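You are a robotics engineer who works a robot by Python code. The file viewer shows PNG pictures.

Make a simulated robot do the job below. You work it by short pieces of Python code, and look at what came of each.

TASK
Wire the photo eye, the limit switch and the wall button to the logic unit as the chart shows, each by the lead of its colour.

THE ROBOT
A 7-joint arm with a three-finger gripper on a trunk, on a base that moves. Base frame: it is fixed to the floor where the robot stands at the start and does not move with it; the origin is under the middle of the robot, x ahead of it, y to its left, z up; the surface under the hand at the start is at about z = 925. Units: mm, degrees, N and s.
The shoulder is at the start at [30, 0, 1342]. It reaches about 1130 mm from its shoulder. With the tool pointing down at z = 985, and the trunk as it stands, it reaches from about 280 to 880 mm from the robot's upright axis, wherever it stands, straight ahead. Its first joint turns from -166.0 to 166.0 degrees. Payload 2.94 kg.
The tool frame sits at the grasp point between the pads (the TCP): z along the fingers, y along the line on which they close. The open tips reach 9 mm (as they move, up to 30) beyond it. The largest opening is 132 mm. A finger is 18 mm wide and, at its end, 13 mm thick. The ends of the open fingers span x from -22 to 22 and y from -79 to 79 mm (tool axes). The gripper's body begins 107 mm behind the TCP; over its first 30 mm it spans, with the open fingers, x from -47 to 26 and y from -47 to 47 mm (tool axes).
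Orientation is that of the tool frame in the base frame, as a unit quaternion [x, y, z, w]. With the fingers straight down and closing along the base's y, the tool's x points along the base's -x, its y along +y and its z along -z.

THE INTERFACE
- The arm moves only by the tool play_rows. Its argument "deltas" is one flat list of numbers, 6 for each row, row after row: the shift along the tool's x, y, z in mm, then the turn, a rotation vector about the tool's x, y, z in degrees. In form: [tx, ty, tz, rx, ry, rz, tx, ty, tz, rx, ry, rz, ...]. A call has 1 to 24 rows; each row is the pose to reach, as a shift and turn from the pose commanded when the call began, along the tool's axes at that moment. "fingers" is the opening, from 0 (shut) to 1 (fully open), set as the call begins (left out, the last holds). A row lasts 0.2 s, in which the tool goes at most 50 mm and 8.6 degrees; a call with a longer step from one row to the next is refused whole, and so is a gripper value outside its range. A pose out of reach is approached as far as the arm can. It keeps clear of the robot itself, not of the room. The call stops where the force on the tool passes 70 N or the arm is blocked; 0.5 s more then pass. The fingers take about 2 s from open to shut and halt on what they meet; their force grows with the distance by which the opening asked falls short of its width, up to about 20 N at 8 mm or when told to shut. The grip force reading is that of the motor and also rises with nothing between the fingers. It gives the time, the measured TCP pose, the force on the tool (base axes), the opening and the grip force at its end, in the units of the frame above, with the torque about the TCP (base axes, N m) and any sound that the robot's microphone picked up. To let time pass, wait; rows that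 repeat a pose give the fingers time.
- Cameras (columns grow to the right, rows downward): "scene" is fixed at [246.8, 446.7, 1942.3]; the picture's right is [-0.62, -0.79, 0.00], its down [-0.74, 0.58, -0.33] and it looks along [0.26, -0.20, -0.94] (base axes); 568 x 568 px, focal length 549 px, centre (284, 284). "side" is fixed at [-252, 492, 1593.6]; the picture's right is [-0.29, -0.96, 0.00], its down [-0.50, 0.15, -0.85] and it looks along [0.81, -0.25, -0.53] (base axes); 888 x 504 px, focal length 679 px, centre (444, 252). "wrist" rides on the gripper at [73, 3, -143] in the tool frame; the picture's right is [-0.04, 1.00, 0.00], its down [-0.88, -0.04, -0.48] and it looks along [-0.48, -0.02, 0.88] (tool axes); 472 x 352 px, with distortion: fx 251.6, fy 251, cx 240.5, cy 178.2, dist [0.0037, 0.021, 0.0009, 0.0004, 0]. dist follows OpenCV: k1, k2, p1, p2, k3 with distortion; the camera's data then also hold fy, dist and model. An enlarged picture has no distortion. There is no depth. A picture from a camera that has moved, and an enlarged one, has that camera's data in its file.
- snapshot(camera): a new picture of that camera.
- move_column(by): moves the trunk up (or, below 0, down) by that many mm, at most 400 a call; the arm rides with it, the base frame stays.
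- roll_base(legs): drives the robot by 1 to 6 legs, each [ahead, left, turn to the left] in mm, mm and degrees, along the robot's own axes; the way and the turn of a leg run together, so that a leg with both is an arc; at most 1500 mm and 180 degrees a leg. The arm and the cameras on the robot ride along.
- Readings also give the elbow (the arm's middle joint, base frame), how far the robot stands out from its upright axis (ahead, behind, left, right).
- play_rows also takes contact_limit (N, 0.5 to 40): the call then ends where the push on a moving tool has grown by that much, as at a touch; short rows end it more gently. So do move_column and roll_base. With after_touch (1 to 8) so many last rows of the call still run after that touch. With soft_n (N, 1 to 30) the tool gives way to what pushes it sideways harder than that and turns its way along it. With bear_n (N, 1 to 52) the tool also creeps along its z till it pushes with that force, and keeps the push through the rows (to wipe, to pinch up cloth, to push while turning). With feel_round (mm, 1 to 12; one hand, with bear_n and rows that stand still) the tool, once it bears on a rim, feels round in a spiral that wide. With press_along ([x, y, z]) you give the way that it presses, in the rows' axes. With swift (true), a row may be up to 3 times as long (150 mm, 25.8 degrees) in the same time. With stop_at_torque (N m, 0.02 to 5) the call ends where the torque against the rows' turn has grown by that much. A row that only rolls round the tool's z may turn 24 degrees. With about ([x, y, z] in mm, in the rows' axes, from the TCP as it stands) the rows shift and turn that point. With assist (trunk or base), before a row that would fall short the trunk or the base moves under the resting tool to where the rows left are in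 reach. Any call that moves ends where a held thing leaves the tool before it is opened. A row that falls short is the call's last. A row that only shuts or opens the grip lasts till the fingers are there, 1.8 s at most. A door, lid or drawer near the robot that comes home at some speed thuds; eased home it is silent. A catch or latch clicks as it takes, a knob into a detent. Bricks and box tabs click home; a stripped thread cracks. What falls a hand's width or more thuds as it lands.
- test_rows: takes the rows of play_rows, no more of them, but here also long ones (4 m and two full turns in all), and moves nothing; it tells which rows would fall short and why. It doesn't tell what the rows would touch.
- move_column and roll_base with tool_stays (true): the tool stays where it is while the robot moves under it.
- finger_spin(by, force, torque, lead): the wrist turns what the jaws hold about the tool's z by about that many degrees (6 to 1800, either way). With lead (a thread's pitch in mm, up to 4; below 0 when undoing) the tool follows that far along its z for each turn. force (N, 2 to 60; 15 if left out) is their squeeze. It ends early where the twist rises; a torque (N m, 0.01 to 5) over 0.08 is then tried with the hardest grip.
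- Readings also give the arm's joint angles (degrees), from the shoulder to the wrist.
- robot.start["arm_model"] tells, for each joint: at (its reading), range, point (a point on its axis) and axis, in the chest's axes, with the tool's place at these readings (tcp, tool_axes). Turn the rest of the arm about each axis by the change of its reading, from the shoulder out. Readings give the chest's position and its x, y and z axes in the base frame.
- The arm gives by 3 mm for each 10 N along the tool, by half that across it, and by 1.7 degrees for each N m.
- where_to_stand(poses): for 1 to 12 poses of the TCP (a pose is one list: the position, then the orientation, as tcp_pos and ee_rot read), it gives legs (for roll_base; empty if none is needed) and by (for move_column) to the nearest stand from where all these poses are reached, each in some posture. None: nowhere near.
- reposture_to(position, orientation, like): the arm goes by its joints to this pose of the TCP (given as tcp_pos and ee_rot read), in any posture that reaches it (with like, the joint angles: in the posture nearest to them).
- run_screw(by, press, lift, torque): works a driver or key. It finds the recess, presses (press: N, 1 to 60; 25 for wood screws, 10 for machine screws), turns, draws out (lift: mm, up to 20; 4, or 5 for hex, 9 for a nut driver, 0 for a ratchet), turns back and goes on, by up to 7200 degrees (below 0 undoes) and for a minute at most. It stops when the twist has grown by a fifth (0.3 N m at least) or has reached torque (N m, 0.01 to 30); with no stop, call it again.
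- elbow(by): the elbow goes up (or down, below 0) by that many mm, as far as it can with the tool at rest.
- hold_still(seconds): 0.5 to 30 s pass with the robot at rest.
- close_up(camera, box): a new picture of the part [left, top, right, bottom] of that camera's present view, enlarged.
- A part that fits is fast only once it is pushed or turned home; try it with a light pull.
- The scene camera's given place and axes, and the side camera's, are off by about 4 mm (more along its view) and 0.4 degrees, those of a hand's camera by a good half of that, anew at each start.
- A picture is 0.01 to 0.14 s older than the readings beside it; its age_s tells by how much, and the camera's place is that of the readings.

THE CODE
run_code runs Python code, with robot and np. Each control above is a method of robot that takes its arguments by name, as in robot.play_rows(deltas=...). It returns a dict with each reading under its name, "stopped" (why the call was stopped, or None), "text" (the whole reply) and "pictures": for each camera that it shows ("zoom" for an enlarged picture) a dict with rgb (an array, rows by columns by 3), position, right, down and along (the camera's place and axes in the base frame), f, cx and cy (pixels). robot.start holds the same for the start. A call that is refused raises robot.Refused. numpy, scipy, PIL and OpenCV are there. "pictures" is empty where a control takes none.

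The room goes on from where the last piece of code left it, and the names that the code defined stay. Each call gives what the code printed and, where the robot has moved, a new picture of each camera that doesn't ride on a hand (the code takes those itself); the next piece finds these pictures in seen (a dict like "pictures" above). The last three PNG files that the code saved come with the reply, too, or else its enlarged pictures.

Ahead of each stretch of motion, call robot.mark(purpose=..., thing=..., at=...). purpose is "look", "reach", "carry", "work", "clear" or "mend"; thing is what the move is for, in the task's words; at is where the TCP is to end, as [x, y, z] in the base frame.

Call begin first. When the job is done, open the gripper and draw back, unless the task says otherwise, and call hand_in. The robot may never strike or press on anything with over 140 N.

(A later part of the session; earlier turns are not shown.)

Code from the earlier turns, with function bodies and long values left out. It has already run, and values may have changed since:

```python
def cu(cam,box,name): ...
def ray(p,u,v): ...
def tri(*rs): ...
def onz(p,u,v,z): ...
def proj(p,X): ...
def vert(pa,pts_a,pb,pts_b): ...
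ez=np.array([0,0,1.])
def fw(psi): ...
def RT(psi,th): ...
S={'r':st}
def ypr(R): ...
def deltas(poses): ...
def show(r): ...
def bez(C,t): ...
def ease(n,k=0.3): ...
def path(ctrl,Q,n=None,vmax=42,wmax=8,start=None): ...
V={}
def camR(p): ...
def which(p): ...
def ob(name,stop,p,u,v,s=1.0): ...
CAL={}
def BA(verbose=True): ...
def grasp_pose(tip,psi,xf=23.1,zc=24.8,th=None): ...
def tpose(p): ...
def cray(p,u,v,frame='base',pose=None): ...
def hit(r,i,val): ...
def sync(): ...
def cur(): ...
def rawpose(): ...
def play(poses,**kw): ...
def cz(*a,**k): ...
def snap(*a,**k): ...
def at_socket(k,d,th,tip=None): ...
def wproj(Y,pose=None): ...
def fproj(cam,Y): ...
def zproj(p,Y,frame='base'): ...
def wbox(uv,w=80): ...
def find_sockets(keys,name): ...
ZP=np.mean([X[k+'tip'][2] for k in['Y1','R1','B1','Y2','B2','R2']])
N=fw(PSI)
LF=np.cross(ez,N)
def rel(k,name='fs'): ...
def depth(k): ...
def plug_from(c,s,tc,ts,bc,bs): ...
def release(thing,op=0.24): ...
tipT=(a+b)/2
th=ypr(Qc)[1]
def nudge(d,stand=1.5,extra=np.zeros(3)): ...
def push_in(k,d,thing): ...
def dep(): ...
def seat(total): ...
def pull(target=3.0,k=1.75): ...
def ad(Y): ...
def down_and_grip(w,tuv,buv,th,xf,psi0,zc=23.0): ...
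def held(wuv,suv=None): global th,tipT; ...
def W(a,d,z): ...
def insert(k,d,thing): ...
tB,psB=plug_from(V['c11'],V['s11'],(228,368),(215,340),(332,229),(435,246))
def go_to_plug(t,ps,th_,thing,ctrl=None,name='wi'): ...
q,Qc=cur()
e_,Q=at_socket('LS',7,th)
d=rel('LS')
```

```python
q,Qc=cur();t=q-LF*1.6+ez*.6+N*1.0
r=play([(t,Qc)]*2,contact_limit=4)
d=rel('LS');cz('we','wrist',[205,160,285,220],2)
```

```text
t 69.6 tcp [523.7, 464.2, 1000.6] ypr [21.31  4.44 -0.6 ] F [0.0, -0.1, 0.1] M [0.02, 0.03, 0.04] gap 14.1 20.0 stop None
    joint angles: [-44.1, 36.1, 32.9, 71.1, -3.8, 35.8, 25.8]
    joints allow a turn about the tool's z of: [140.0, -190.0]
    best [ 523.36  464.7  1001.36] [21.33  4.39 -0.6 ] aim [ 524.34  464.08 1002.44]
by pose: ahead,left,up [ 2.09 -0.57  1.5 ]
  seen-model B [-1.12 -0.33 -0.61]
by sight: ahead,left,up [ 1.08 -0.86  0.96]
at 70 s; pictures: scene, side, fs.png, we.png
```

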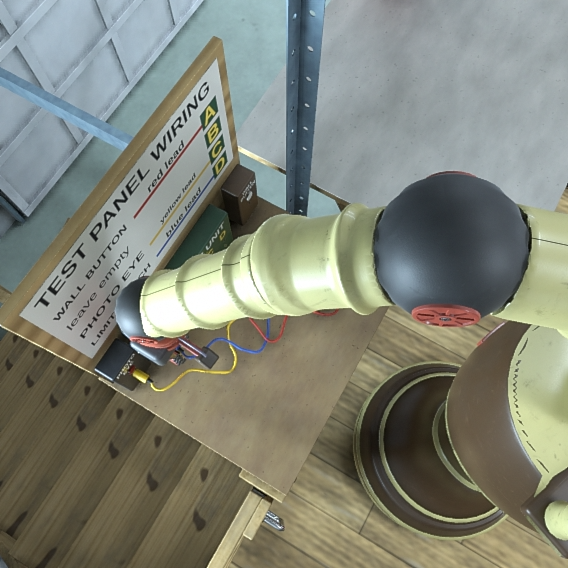

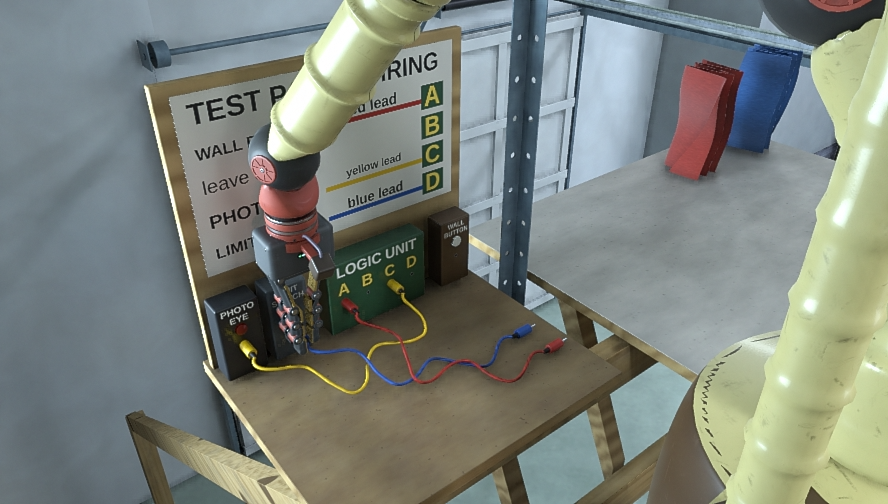

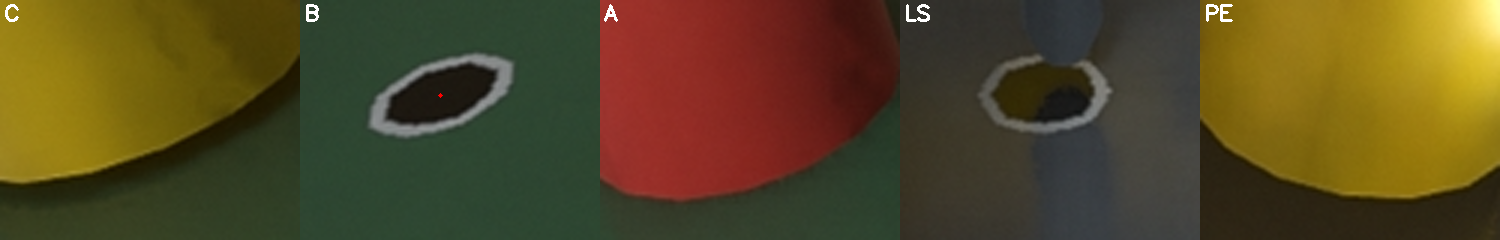

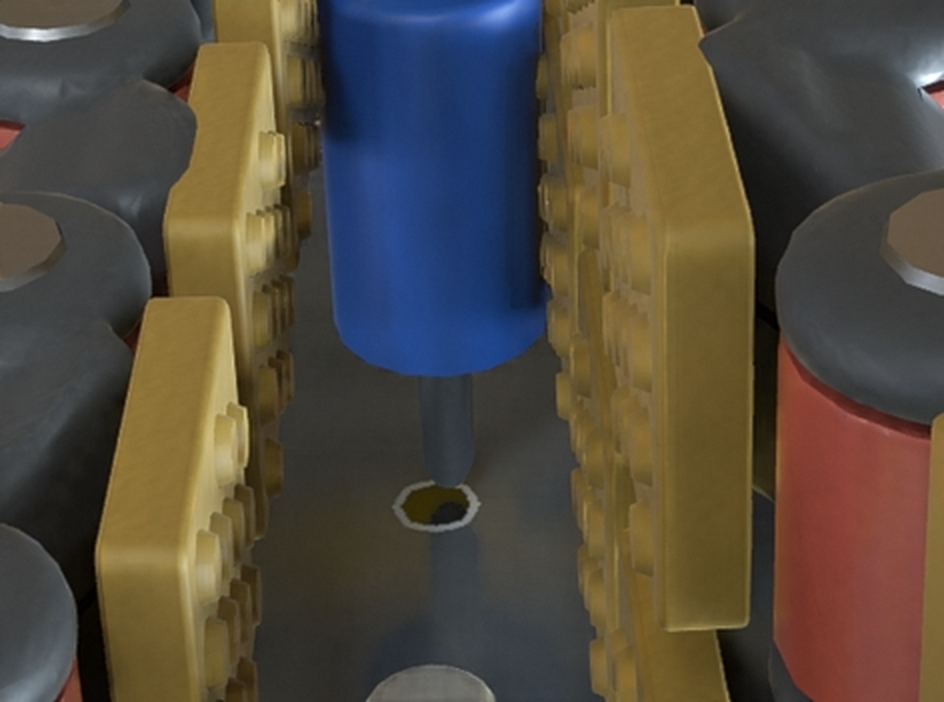

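```python
def pull(target=3.5,k=1.85):
    q,Qc=cur();Fn=-np.array(S['r']['ft_force'])@N;t=4.0+(Fn+target)*0.26
    r=play([(q-N*t*s_,Qc) for s_ in [.3,.6,.85,1,1]]);print('pull N',np.array(r['ft_force'])@N);return dep()
d=N*0.8-LF*0.9+ez*1.3
ok=insert('LS',d,'blue lead plug into the limit switch socket')
cz('wl','wrist',[180,140,310,237],2);cz('s12','side',[450,300,598,384]);cz('s13','side',[280,270,580,440])
```

```text
t 71.1 tcp [528.2, 464.2, 1002.4] ypr [21.43  4.1  -0.54] F [-3.5, 2.9, -2.4] M [0.0, 0.11, 0.12] gap 14.1 20.3 stop None
    joint angles: [-43.8, 36.6, 32.5, 70.5, -3.5, 36.5, 25.0]
    joints allow a turn about the tool's z of: [140.0, -190.0]
    best [ 527.94  464.25 1003.24] [21.46  4.09 -0.56] aim [ 529.55  466.17 1002.66]
depth,left,up [ 3.17 -1.09  0.37]
not entered
at 71 s; pictures: scene, side, wl.png, s12.png, s13.png
```

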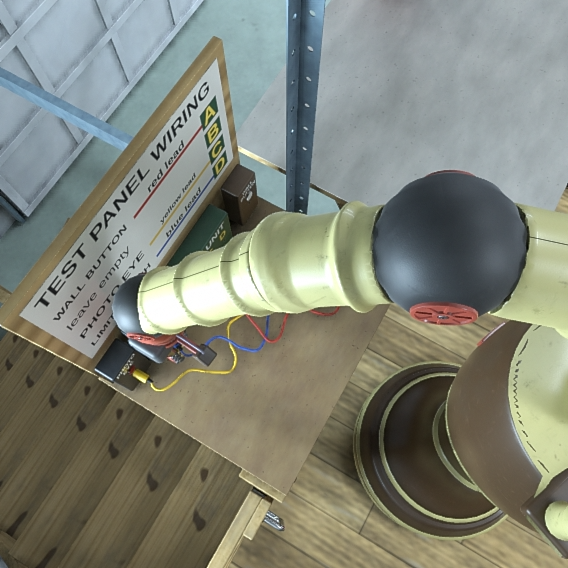

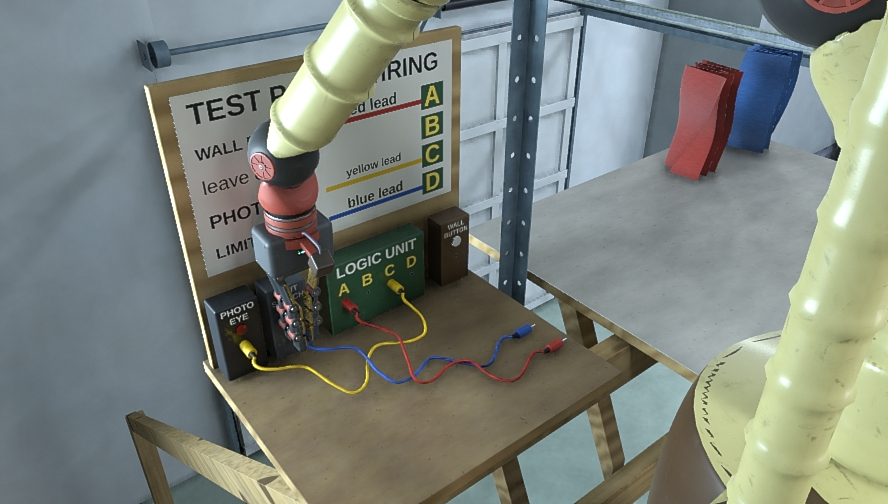

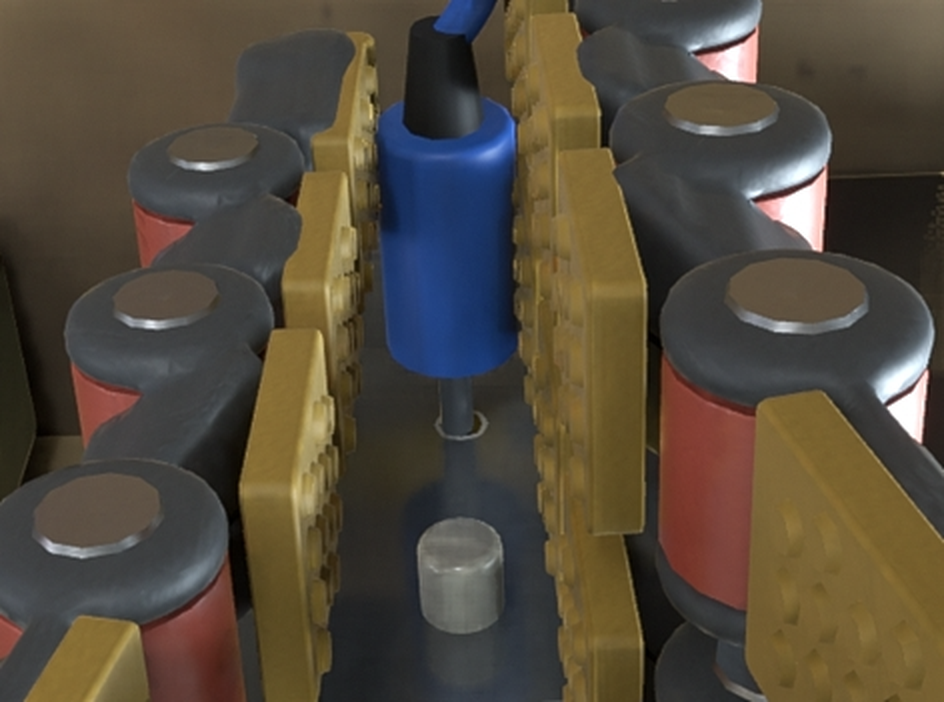

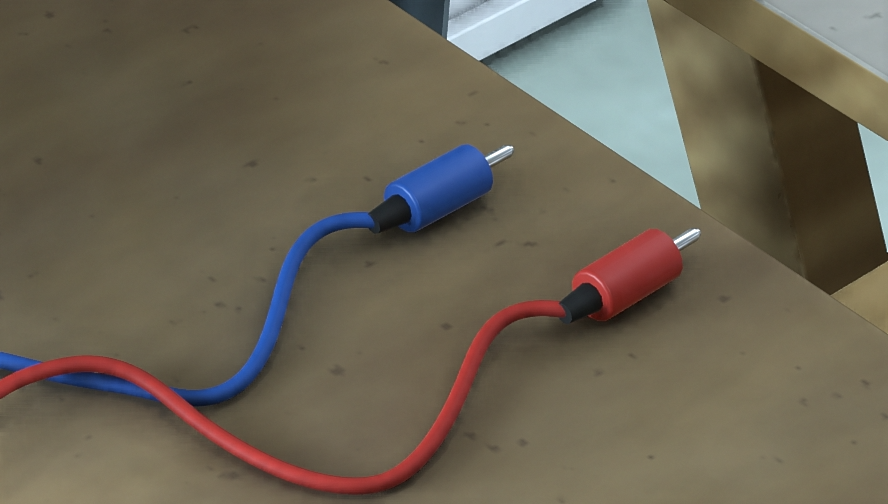

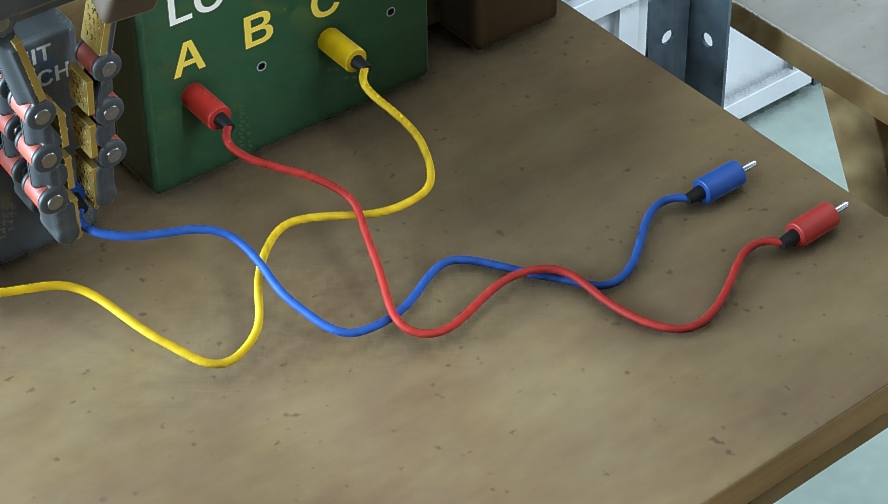

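```python
def press_home(tot=14.5):
    q,Qc=cur();Fv=np.array(S['r']['ft_force']);lat=LF*np.clip(Fv@LF*.3,-1.4,1.4)+ez*np.clip(Fv[2]*.3,-1,1)
    r=play([(q+lat+N*tot*s_,Qc) for s_ in [.14,.28,.42,.56,.69,.81,.92,1]],contact_limit=22);dd=dep()
    if 'snap' not in r['text']: print('no snap yet');return False
    pull();return True
ok=press_home(15)
cz('wl','wrist',[180,140,310,237],2)
```

```text
t 72.9 tcp [539.8, 469.3, 1003.5] ypr [21.43  3.85 -0.61] F [-10.1, -2.9, 0.9] M [-0.08, 0.19, 0.05] gap 14.1 19.8 stop None
    joint angles: [-43.3, 38.6, 31.3, 68.2, -3.1, 38.4, 24.2]
    joints allow a turn about the tool's z of: [140.0, -190.0]
    heard: snap
    best [ 539.19  469.35 1003.29] [21.44  3.81 -0.61] aim [ 541.46  470.84 1002.52]
depth,left,up [15.39 -0.48  0.21]
t 74.0 tcp [539.7, 469.1, 1003.2] ypr [21.32  4.48 -0.38] F [2.8, 2.0, -2.6] M [0.05, 0.05, 0.05] gap 14.1 20.2 stop None
    joint angles: [-43.4, 37.6, 31.9, 69.2, -3.3, 37.0, 24.5]
    joints allow a turn about the tool's z of: [140.0, -190.0]
    best [ 539.29  469.28 1002.85] [21.4   4.39 -0.35] aim [ 532.09  466.57 1003.29]
pull N 3.3371960483380354
depth,left,up [15.7  -0.5   0.19]
at 74 s; pictures: scene, side, wl.png
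```

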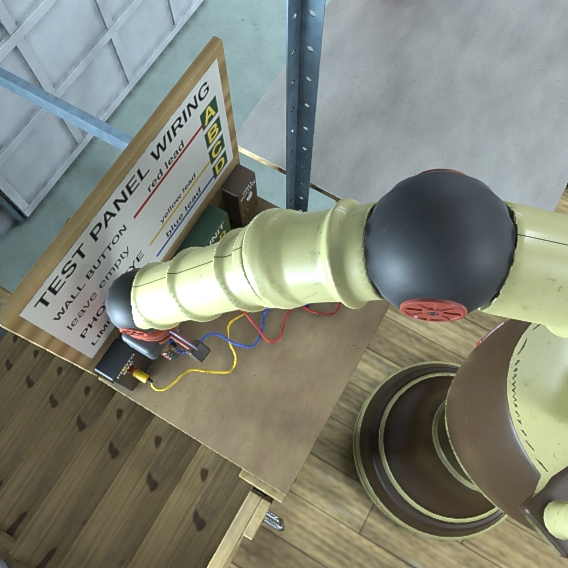

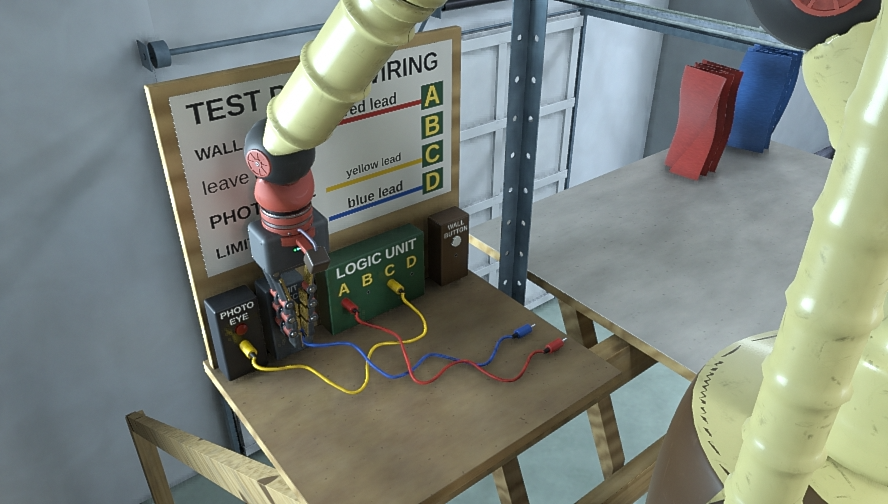

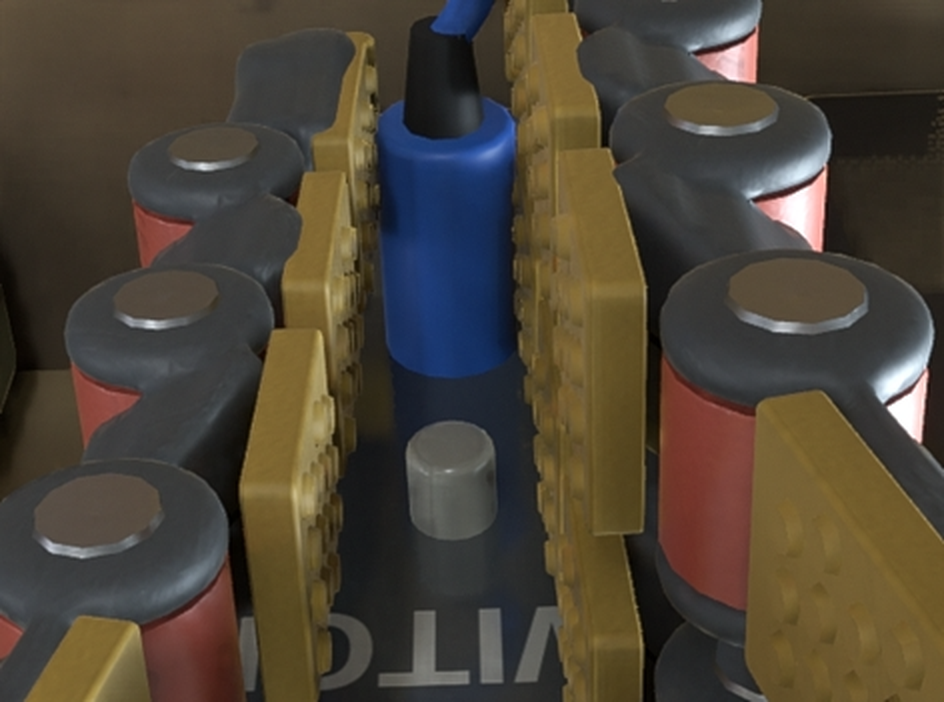

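```python
s=cz('s12','side',[450,300,598,384])
print(hit(cray(s,513,149),2,ZP),CAL['X']['B2tip'])
r=release('blue lead plug in the limit switch')
q,Qc=cur();g,_=grasp_pose(CAL['X']['B2tip'],-67.8,xf=24.3,zc=24,th=2.5)
go_to_plug(CAL['X']['B2tip'],-67.8,2.5,'right plug of the blue lead',ctrl=[q+ez*35-N*50,g+ez*115])
```

```text
[516.94 110.88 931.21] [517.13 111.04 931.19]
t 76.9 tcp [531.2, 467.0, 1032.9] ypr [21.44  4.36 -0.36] F [0.3, -0.4, 0.2] M [0.04, -0.01, -0.01] gap 31.7 0.1 stop None
    joint angles: [-43.7, 34.3, 31.6, 71.3, -3.2, 38.5, 24.7]
    joints allow a turn about the tool's z of: [140.0, -190.0]
    best [ 530.78  466.69 1032.93] [21.46  4.36 -0.32] aim [ 532.77  466.72 1032.85]
t 80.3 tcp [504.2, 146.3, 978.0] ypr [-67.83   2.38  -0.47] F [-0.8, 0.9, 1.5] M [0.0, -0.01, -0.01] gap 31.7 0.0 stop None
    joint angles: [-18.4, 18.7, 45.8, 92.6, -6.0, 22.9, 91.8]
    joints allow a turn about the tool's z of: [80.0, -260.0]
    best [503.7  146.77 977.93] [-67.83   2.37  -0.42] aim [502.26 147.47 977.19]
at 80 s; pictures: scene, side, wi0.png, wi.png, si.png
```

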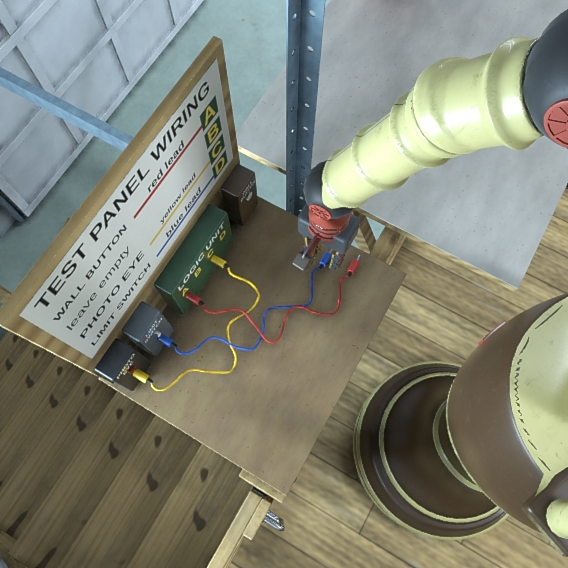

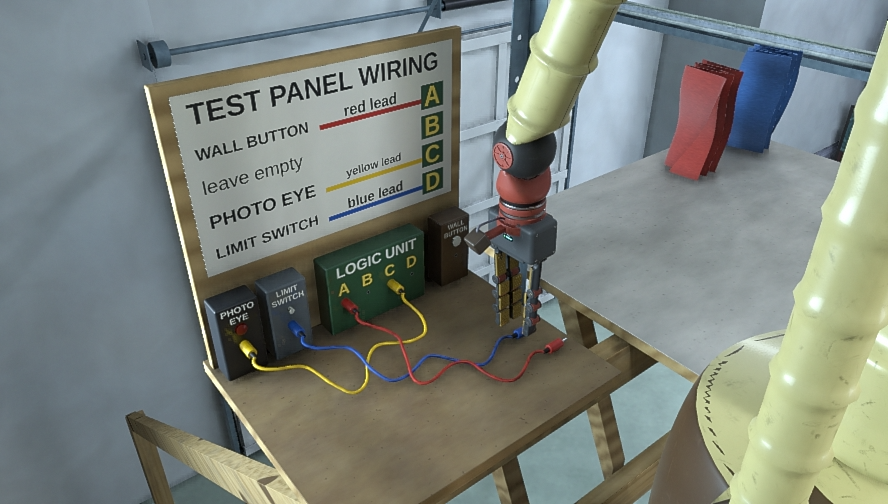

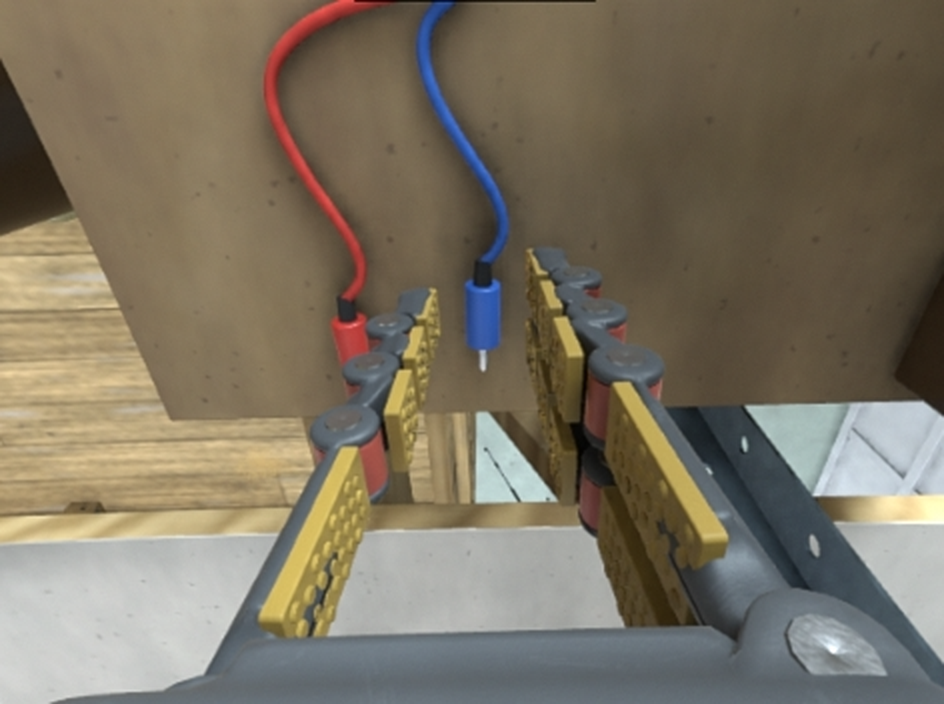

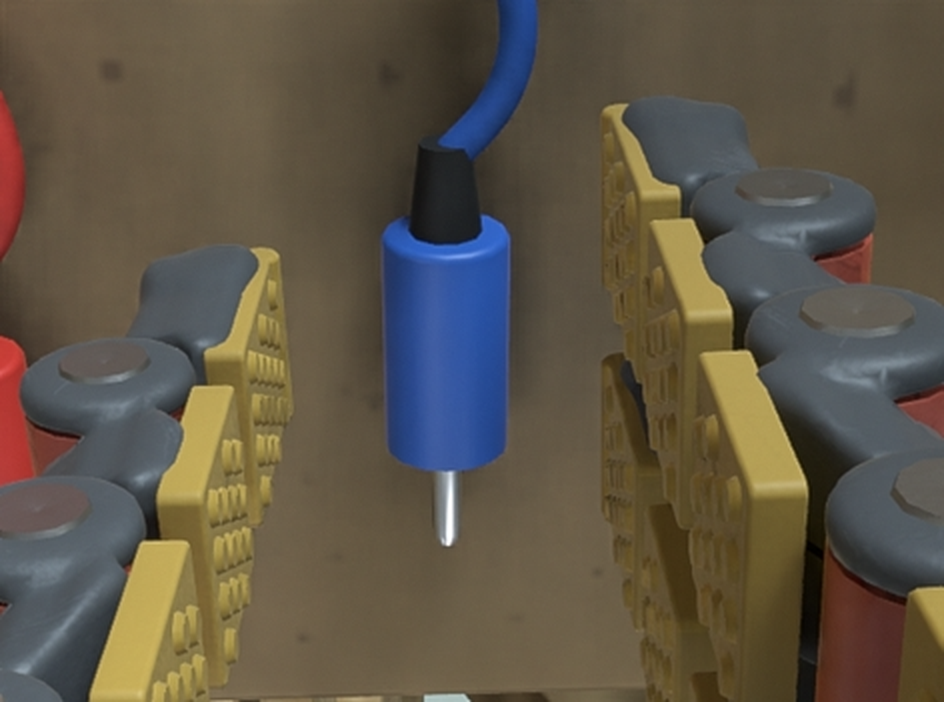

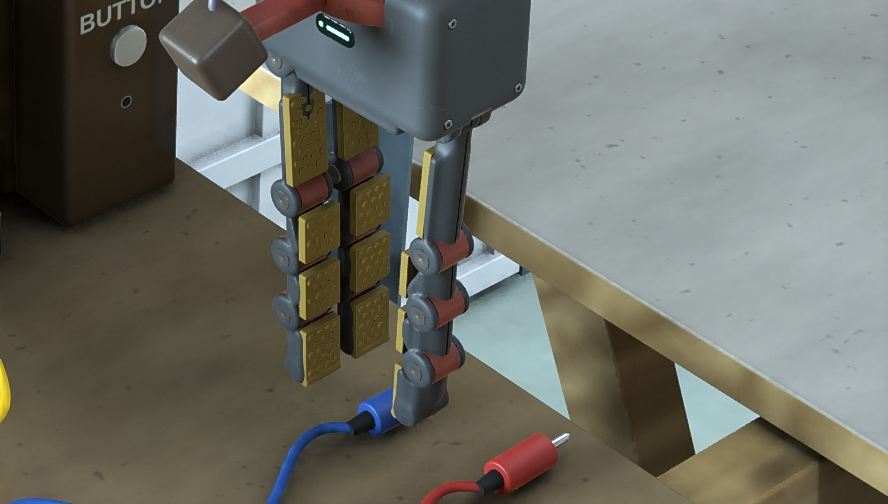

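```python
down_and_grip(V['wi'],(448,545),(445,144),2.5,24.0,-67.8,zc=23.6)
```

```text
[516.97 110.   931.21] -70.10610531608033 -67.8 50.520972619450056
t 81.7 tcp [499.5, 145.2, 954.7] ypr [-69.37   2.31   0.49] F [0.9, -0.9, 1.8] M [0.03, -0.03, -0.04] gap 31.7 0.5 stop None
    joint angles: [-18.4, 20.3, 47.4, 92.0, -6.9, 19.7, 94.3]
    joints allow a turn about the tool's z of: [80.0, -270.0]
    best [499.65 145.26 955.02] [-69.33   2.31   0.5 ] aim [502.95 146.42 954.79]
left over [-0.06  3.5   0.26]
at 82 s; pictures: scene, side
```

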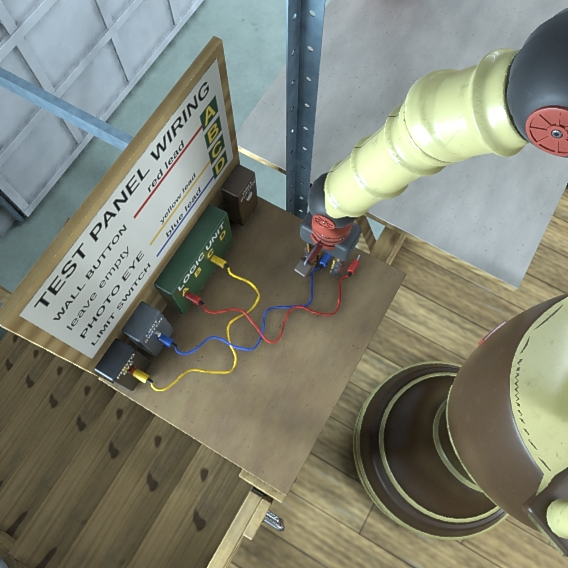

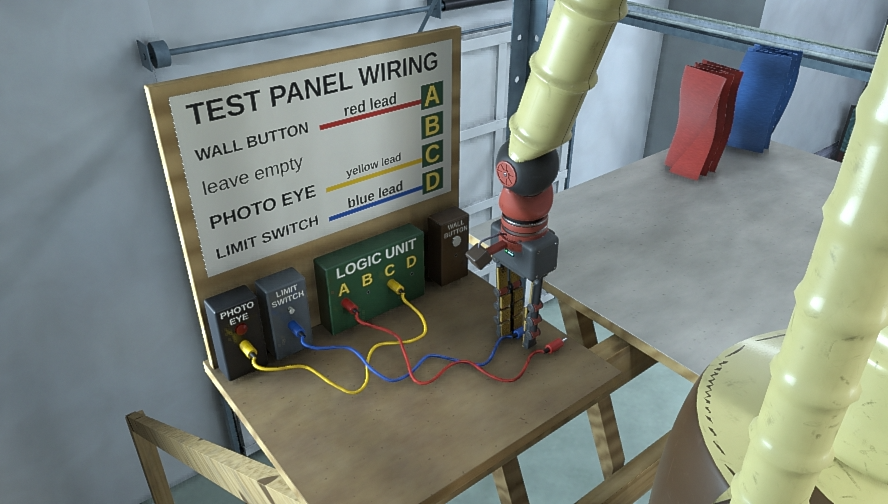

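```python
cz('wb','wrist',[180,120,310,217],2)
```

```text
at 82 s; pictures: wb.png
```

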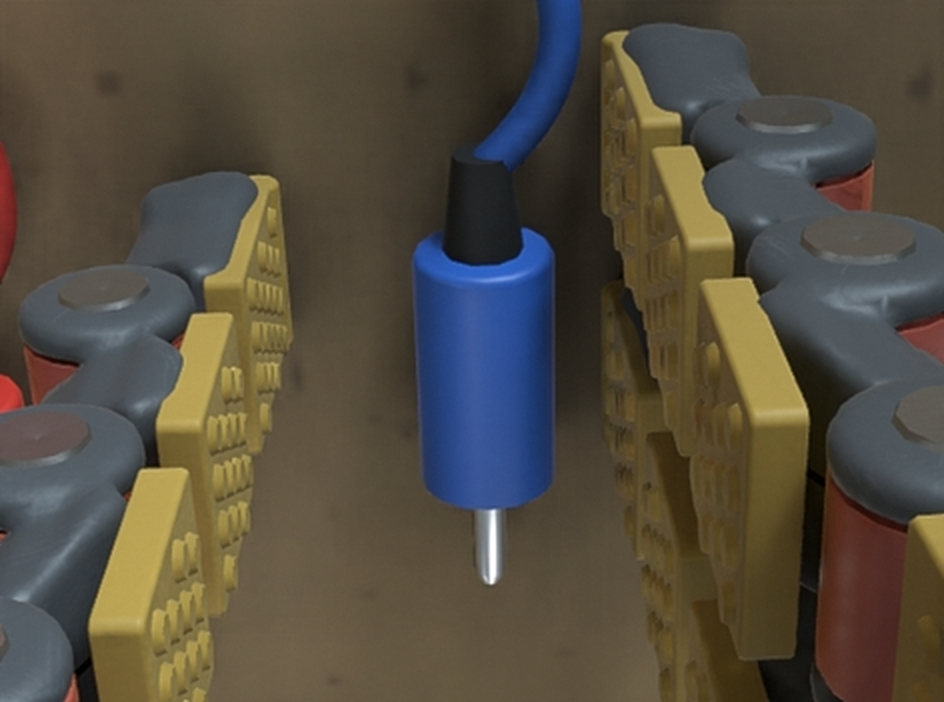

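```python
q,Qc=cur();g2_=q+Qc[:,1]*3.8;g2_[2]=q[2]-0.2
r=play([(q*.4+g2_*.6,Qc)]+[(g2_,Qc)]*3,fingers=0)
cz('wg_','wrist',[180,120,310,217],2);uv=fproj('side',CAL['X']['B2tip']);cz('sg_','side',[uv[0]-74,uv[1]-55,uv[0]+74,uv[1]+29])
```

```text
t 82.6 tcp [504.4, 148.4, 954.7] ypr [-69.37   2.38   0.39] F [-0.4, 0.8, -0.1] M [0.03, 0.05, 0.02] gap 13.8 19.4 stop None
    mean force: [-0.06, -0.1, 0.14]
    joint angles: [-18.6, 20.7, 47.1, 91.4, -6.9, 20.2, 94.3]
    joints allow a turn about the tool's z of: [80.0, -270.0]
    best [503.85 148.74 955.2 ] [-69.33   2.36   0.35] aim [503.21 146.6  954.82]
at 83 s; pictures: scene, side, wg_.png, sg_.png
```

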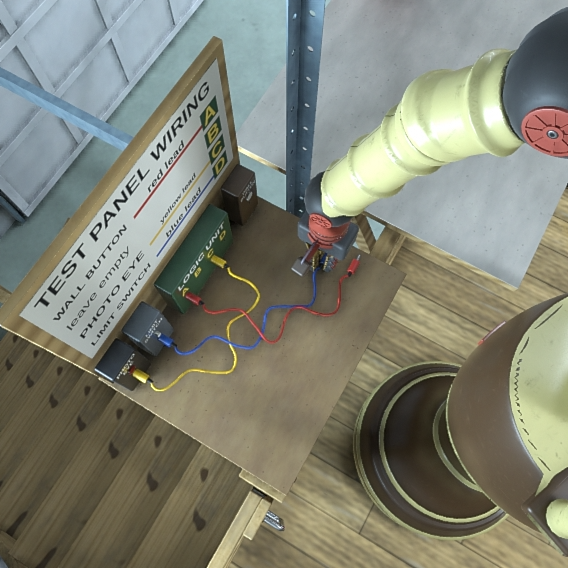

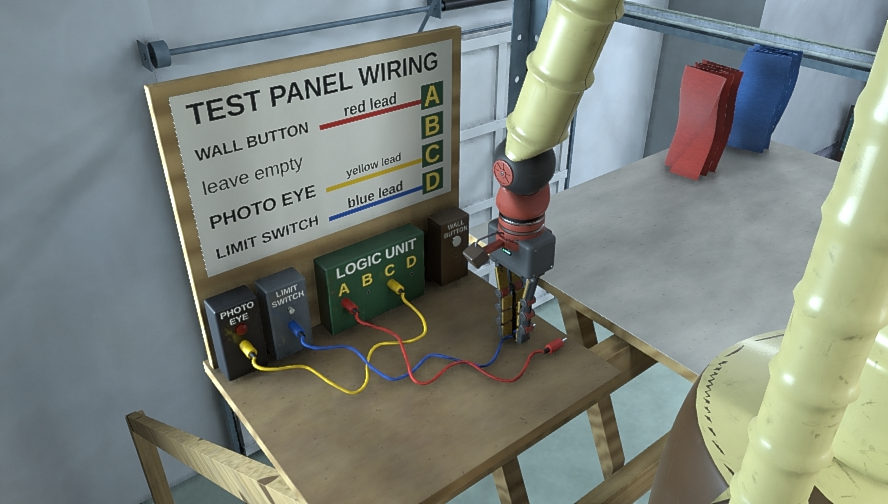

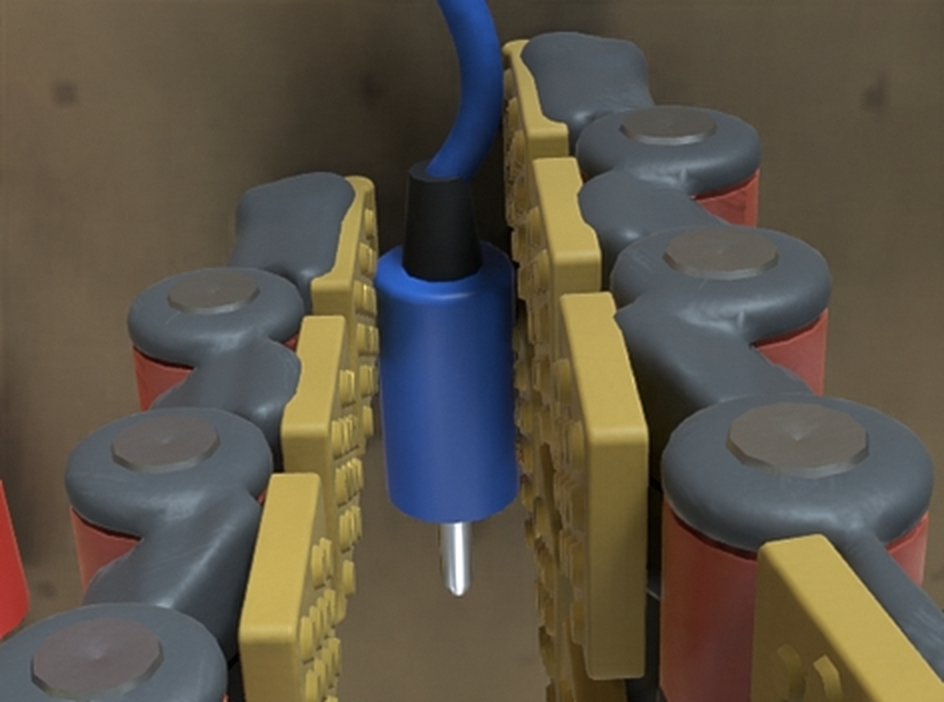

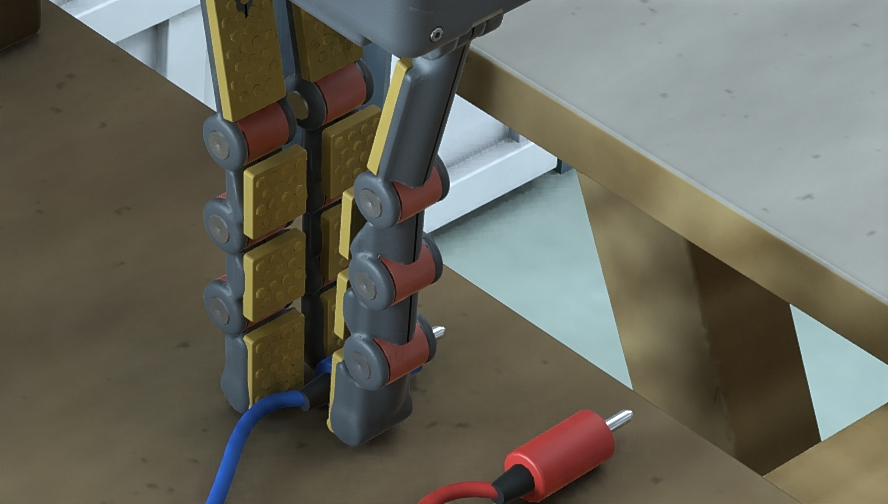

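```python
held((458,595),(444,330))
q,Qc=cur();e_,Q=at_socket('D',9,th)
robot.mark(purpose='carry',thing='blue lead plug to socket D of the logic unit',at=[float(x) for x in at_socket('D',-14,th)[0]])
r=play(path([q+ez*40+N*10,W(335,110,1010),e_-N*40+ez*1,e_+ez*.3],Q,vmax=30,wmax=7.5))
d=rel('D');cz('wk','wrist',[180,120,310,217],2)
```

```text
[-39.78  -0.32  26.34] [0.24, 0.24]
[-39.59  -0.36  25.64] [-39.83  -0.37  25.99] 2.361081641043886
t 86.3 tcp [597.5, 258.3, 1004.3] ypr [21.45  2.65 -0.15] F [0.2, 0.8, -0.7] M [-0.02, 0.0, -0.02] gap 13.8 20.0 stop None
    joint angles: [-24.7, 29.6, 36.2, 79.1, -0.5, 32.1, 3.6]
    joints allow a turn about the tool's z of: [170.0, -170.0]
    best [ 596.53  258.81 1004.45] [21.45  2.63 -0.19] aim [ 596.77  259.86 1004.07]
by pose: ahead,left,up [ 9.49  0.95 -0.87]
  seen-model WB [-0.01 -0.85  0.5 ]
  seen-model D [ 0.34 -1.12  0.3 ]
  seen-model B [ 0.69 -1.    0.06]
by sight: ahead,left,up [ 9.88 -0.11 -0.67]
at 86 s; pictures: scene, side, fs.png, wk.png
```

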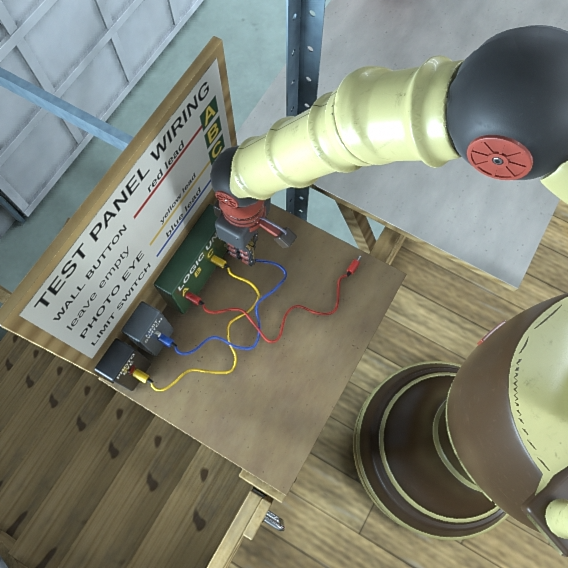

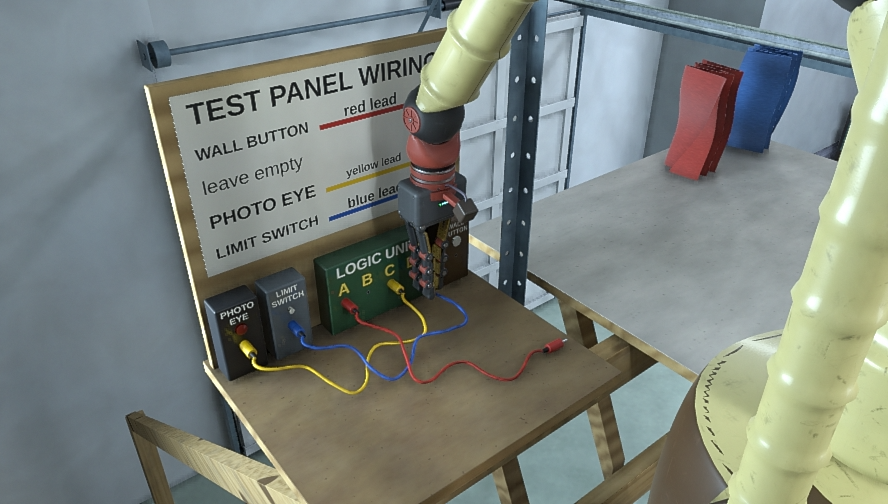

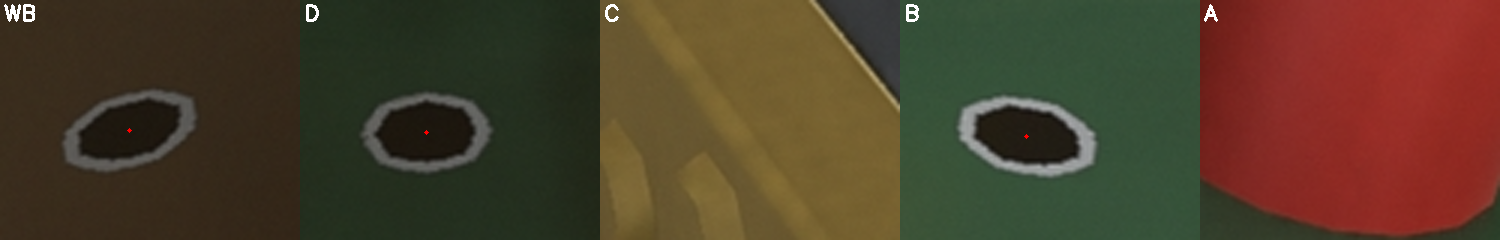

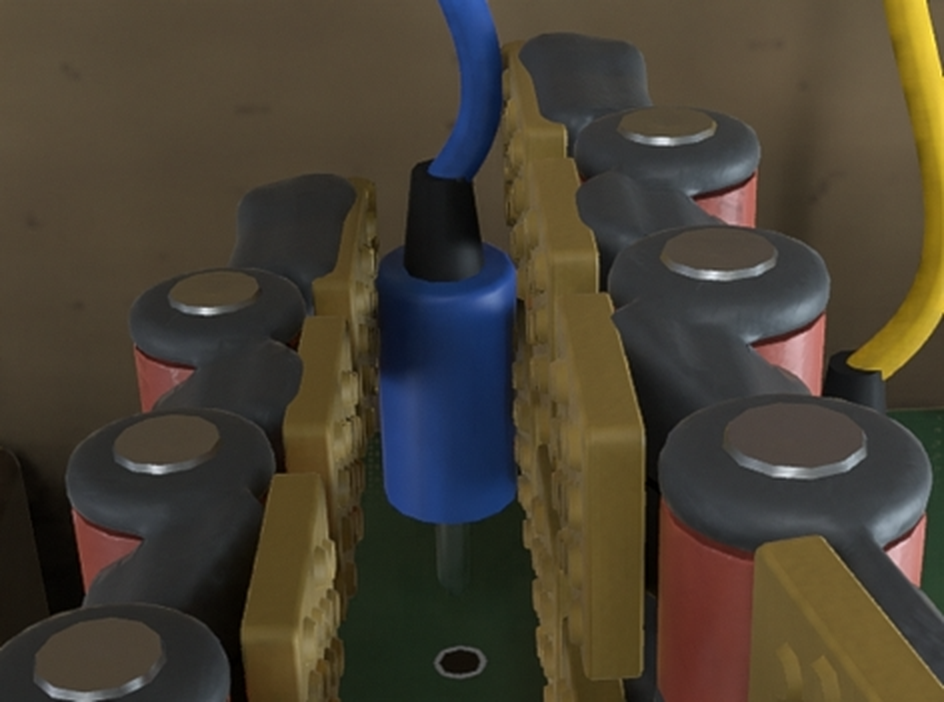

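```python
tipT=hit(cray(V['wk'],455,594.5,'tool'),2,tipT[2])
r=nudge(N*(d@N)+LF*0.1+ez*0.2,stand=2.5)
d=rel('D');cz('we','wrist',[205,160,285,220],2)
```

```text
t 87.2 tcp [603.6, 263.5, 1002.1] ypr [21.45  2.41 -0.22] F [0.4, -0.1, -0.8] M [0.0, -0.01, -0.01] gap 13.8 19.9 stop None
    joint angles: [-24.7, 30.8, 35.6, 77.7, -0.6, 33.1, 3.8]
    joints allow a turn about the tool's z of: [170.0, -170.0]
    best [ 602.87  263.06 1002.34] [21.48  2.41 -0.2 ] aim [ 603.36  261.6  1004.65]
by pose: ahead,left,up [ 2.21 -0.38  1.4 ]
  seen-model WB [-0.22 -0.12 -0.09]
  seen-model D [-0.11 -0.3  -0.08]
  seen-model B [-0.01 -0.2  -0.11]
by sight: ahead,left,up [ 2.14 -0.61  1.26]
at 87 s; pictures: scene, side, fs.png, we.png
```

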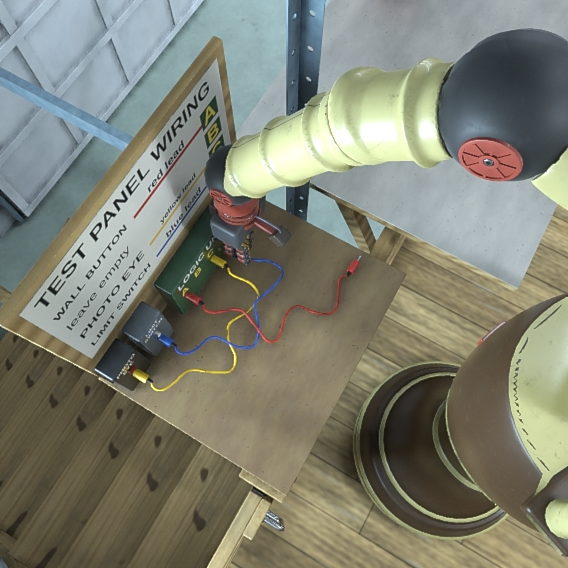

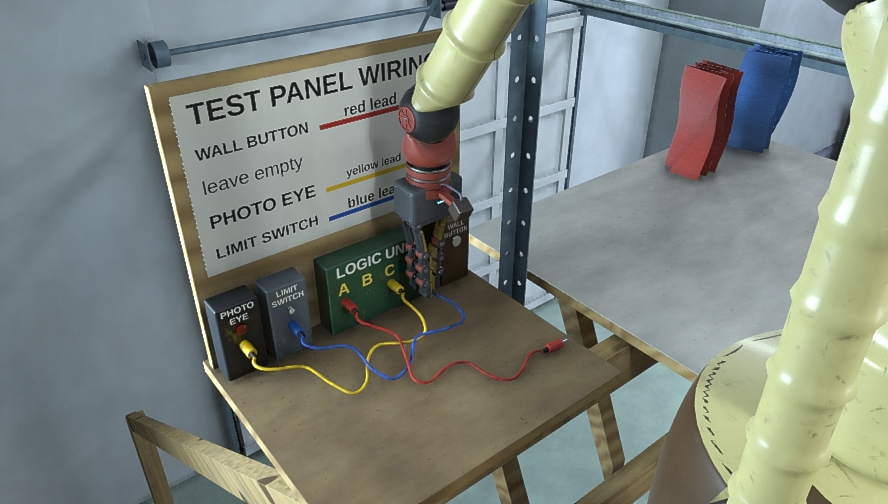

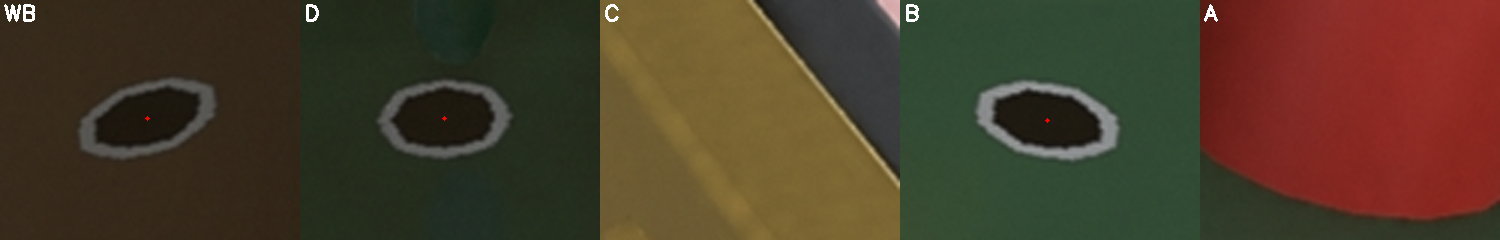

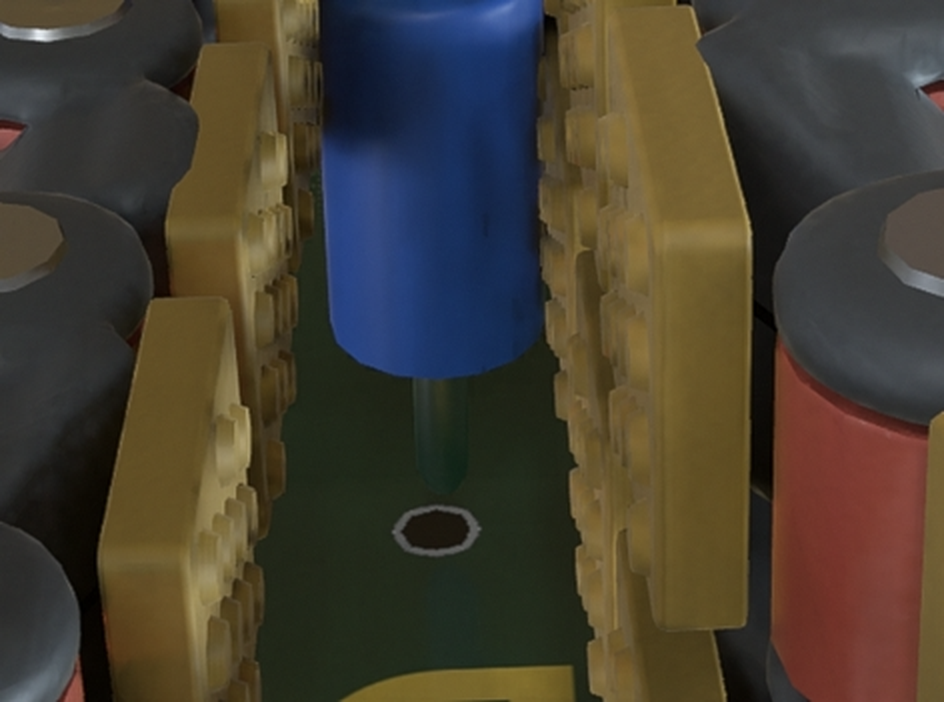

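```python
def insert(k,d,thing):
    q,Qc=cur();lat=d-N*(d@N);a=d@N
    robot.mark(purpose='work',thing=thing,at=[float(x) for x in q+d+N*14])
    S['ref']=q+Qc@tipT+d
    r=play([(q+lat+N*max(0.2,a+s_),Qc) for s_ in [-1.2,0.3,2,3.9,6]],contact_limit=7);dd=dep()
    if dd<2.8: print('not entered');return False
    return press_home(14.5 if not r['stopped'] else 20-dd)
ok=insert('D',N*2.6-LF*0.4+ez*0.8,'blue lead plug into socket D of the logic unit')
cz('wl','wrist',[180,140,310,237],2);cz('c14','scene',[300,230,395,325]);cz('s14','side',[450,305,598,389])
```

```text
t 88.6 tcp [610.1, 265.6, 1002.6] ypr [21.44  2.27 -0.31] F [-0.7, 0.0, -0.7] M [-0.04, 0.05, 0.01] gap 13.8 19.7 stop None
    joint angles: [-24.6, 31.8, 35.0, 76.6, -0.5, 34.0, 3.6]
    joints allow a turn about the tool's z of: [170.0, -170.0]
    best [ 609.06  264.89 1002.85] [21.45  2.27 -0.28] aim [ 611.03  265.83 1003.14]
depth,left,up [ 3.77 -0.21 -0.39]
t 91.2 tcp [621.0, 269.2, 1003.3] ypr [21.56  1.71 -0.21] F [-9.2, -3.8, 0.8] M [-0.03, 0.16, -0.01] gap 13.8 19.9 stop None
    joint angles: [-24.5, 33.9, 33.8, 74.2, -0.4, 36.1, 3.4]
    joints allow a turn about the tool's z of: [170.0, -170.0]
    heard: snap
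    best [ 620.21  269.63 1002.69] [21.58  1.67 -0.21] aim [ 622.53  270.26 1002.64]
depth,left,up [15.63  0.25 -0.98]
t 92.2 tcp [620.7, 269.0, 1003.0] ypr [21.67  2.54 -0.14] F [4.4, 2.9, -3.9] M [0.01, 0.04, 0.07] gap 13.8 19.6 stop None
    joint angles: [-24.5, 32.7, 34.5, 75.5, -0.4, 34.5, 3.3]
    joints allow a turn about the tool's z of: [170.0, -170.0]
    best [ 620.11  269.01 1002.55] [21.62  2.49 -0.14] aim [ 613.23  266.89 1002.69]
pull N 5.15542134549297
depth,left,up [15.66 -0.22 -0.53]
at 92 s; pictures: scene, side, wl.png, c14.png, s14.png
```

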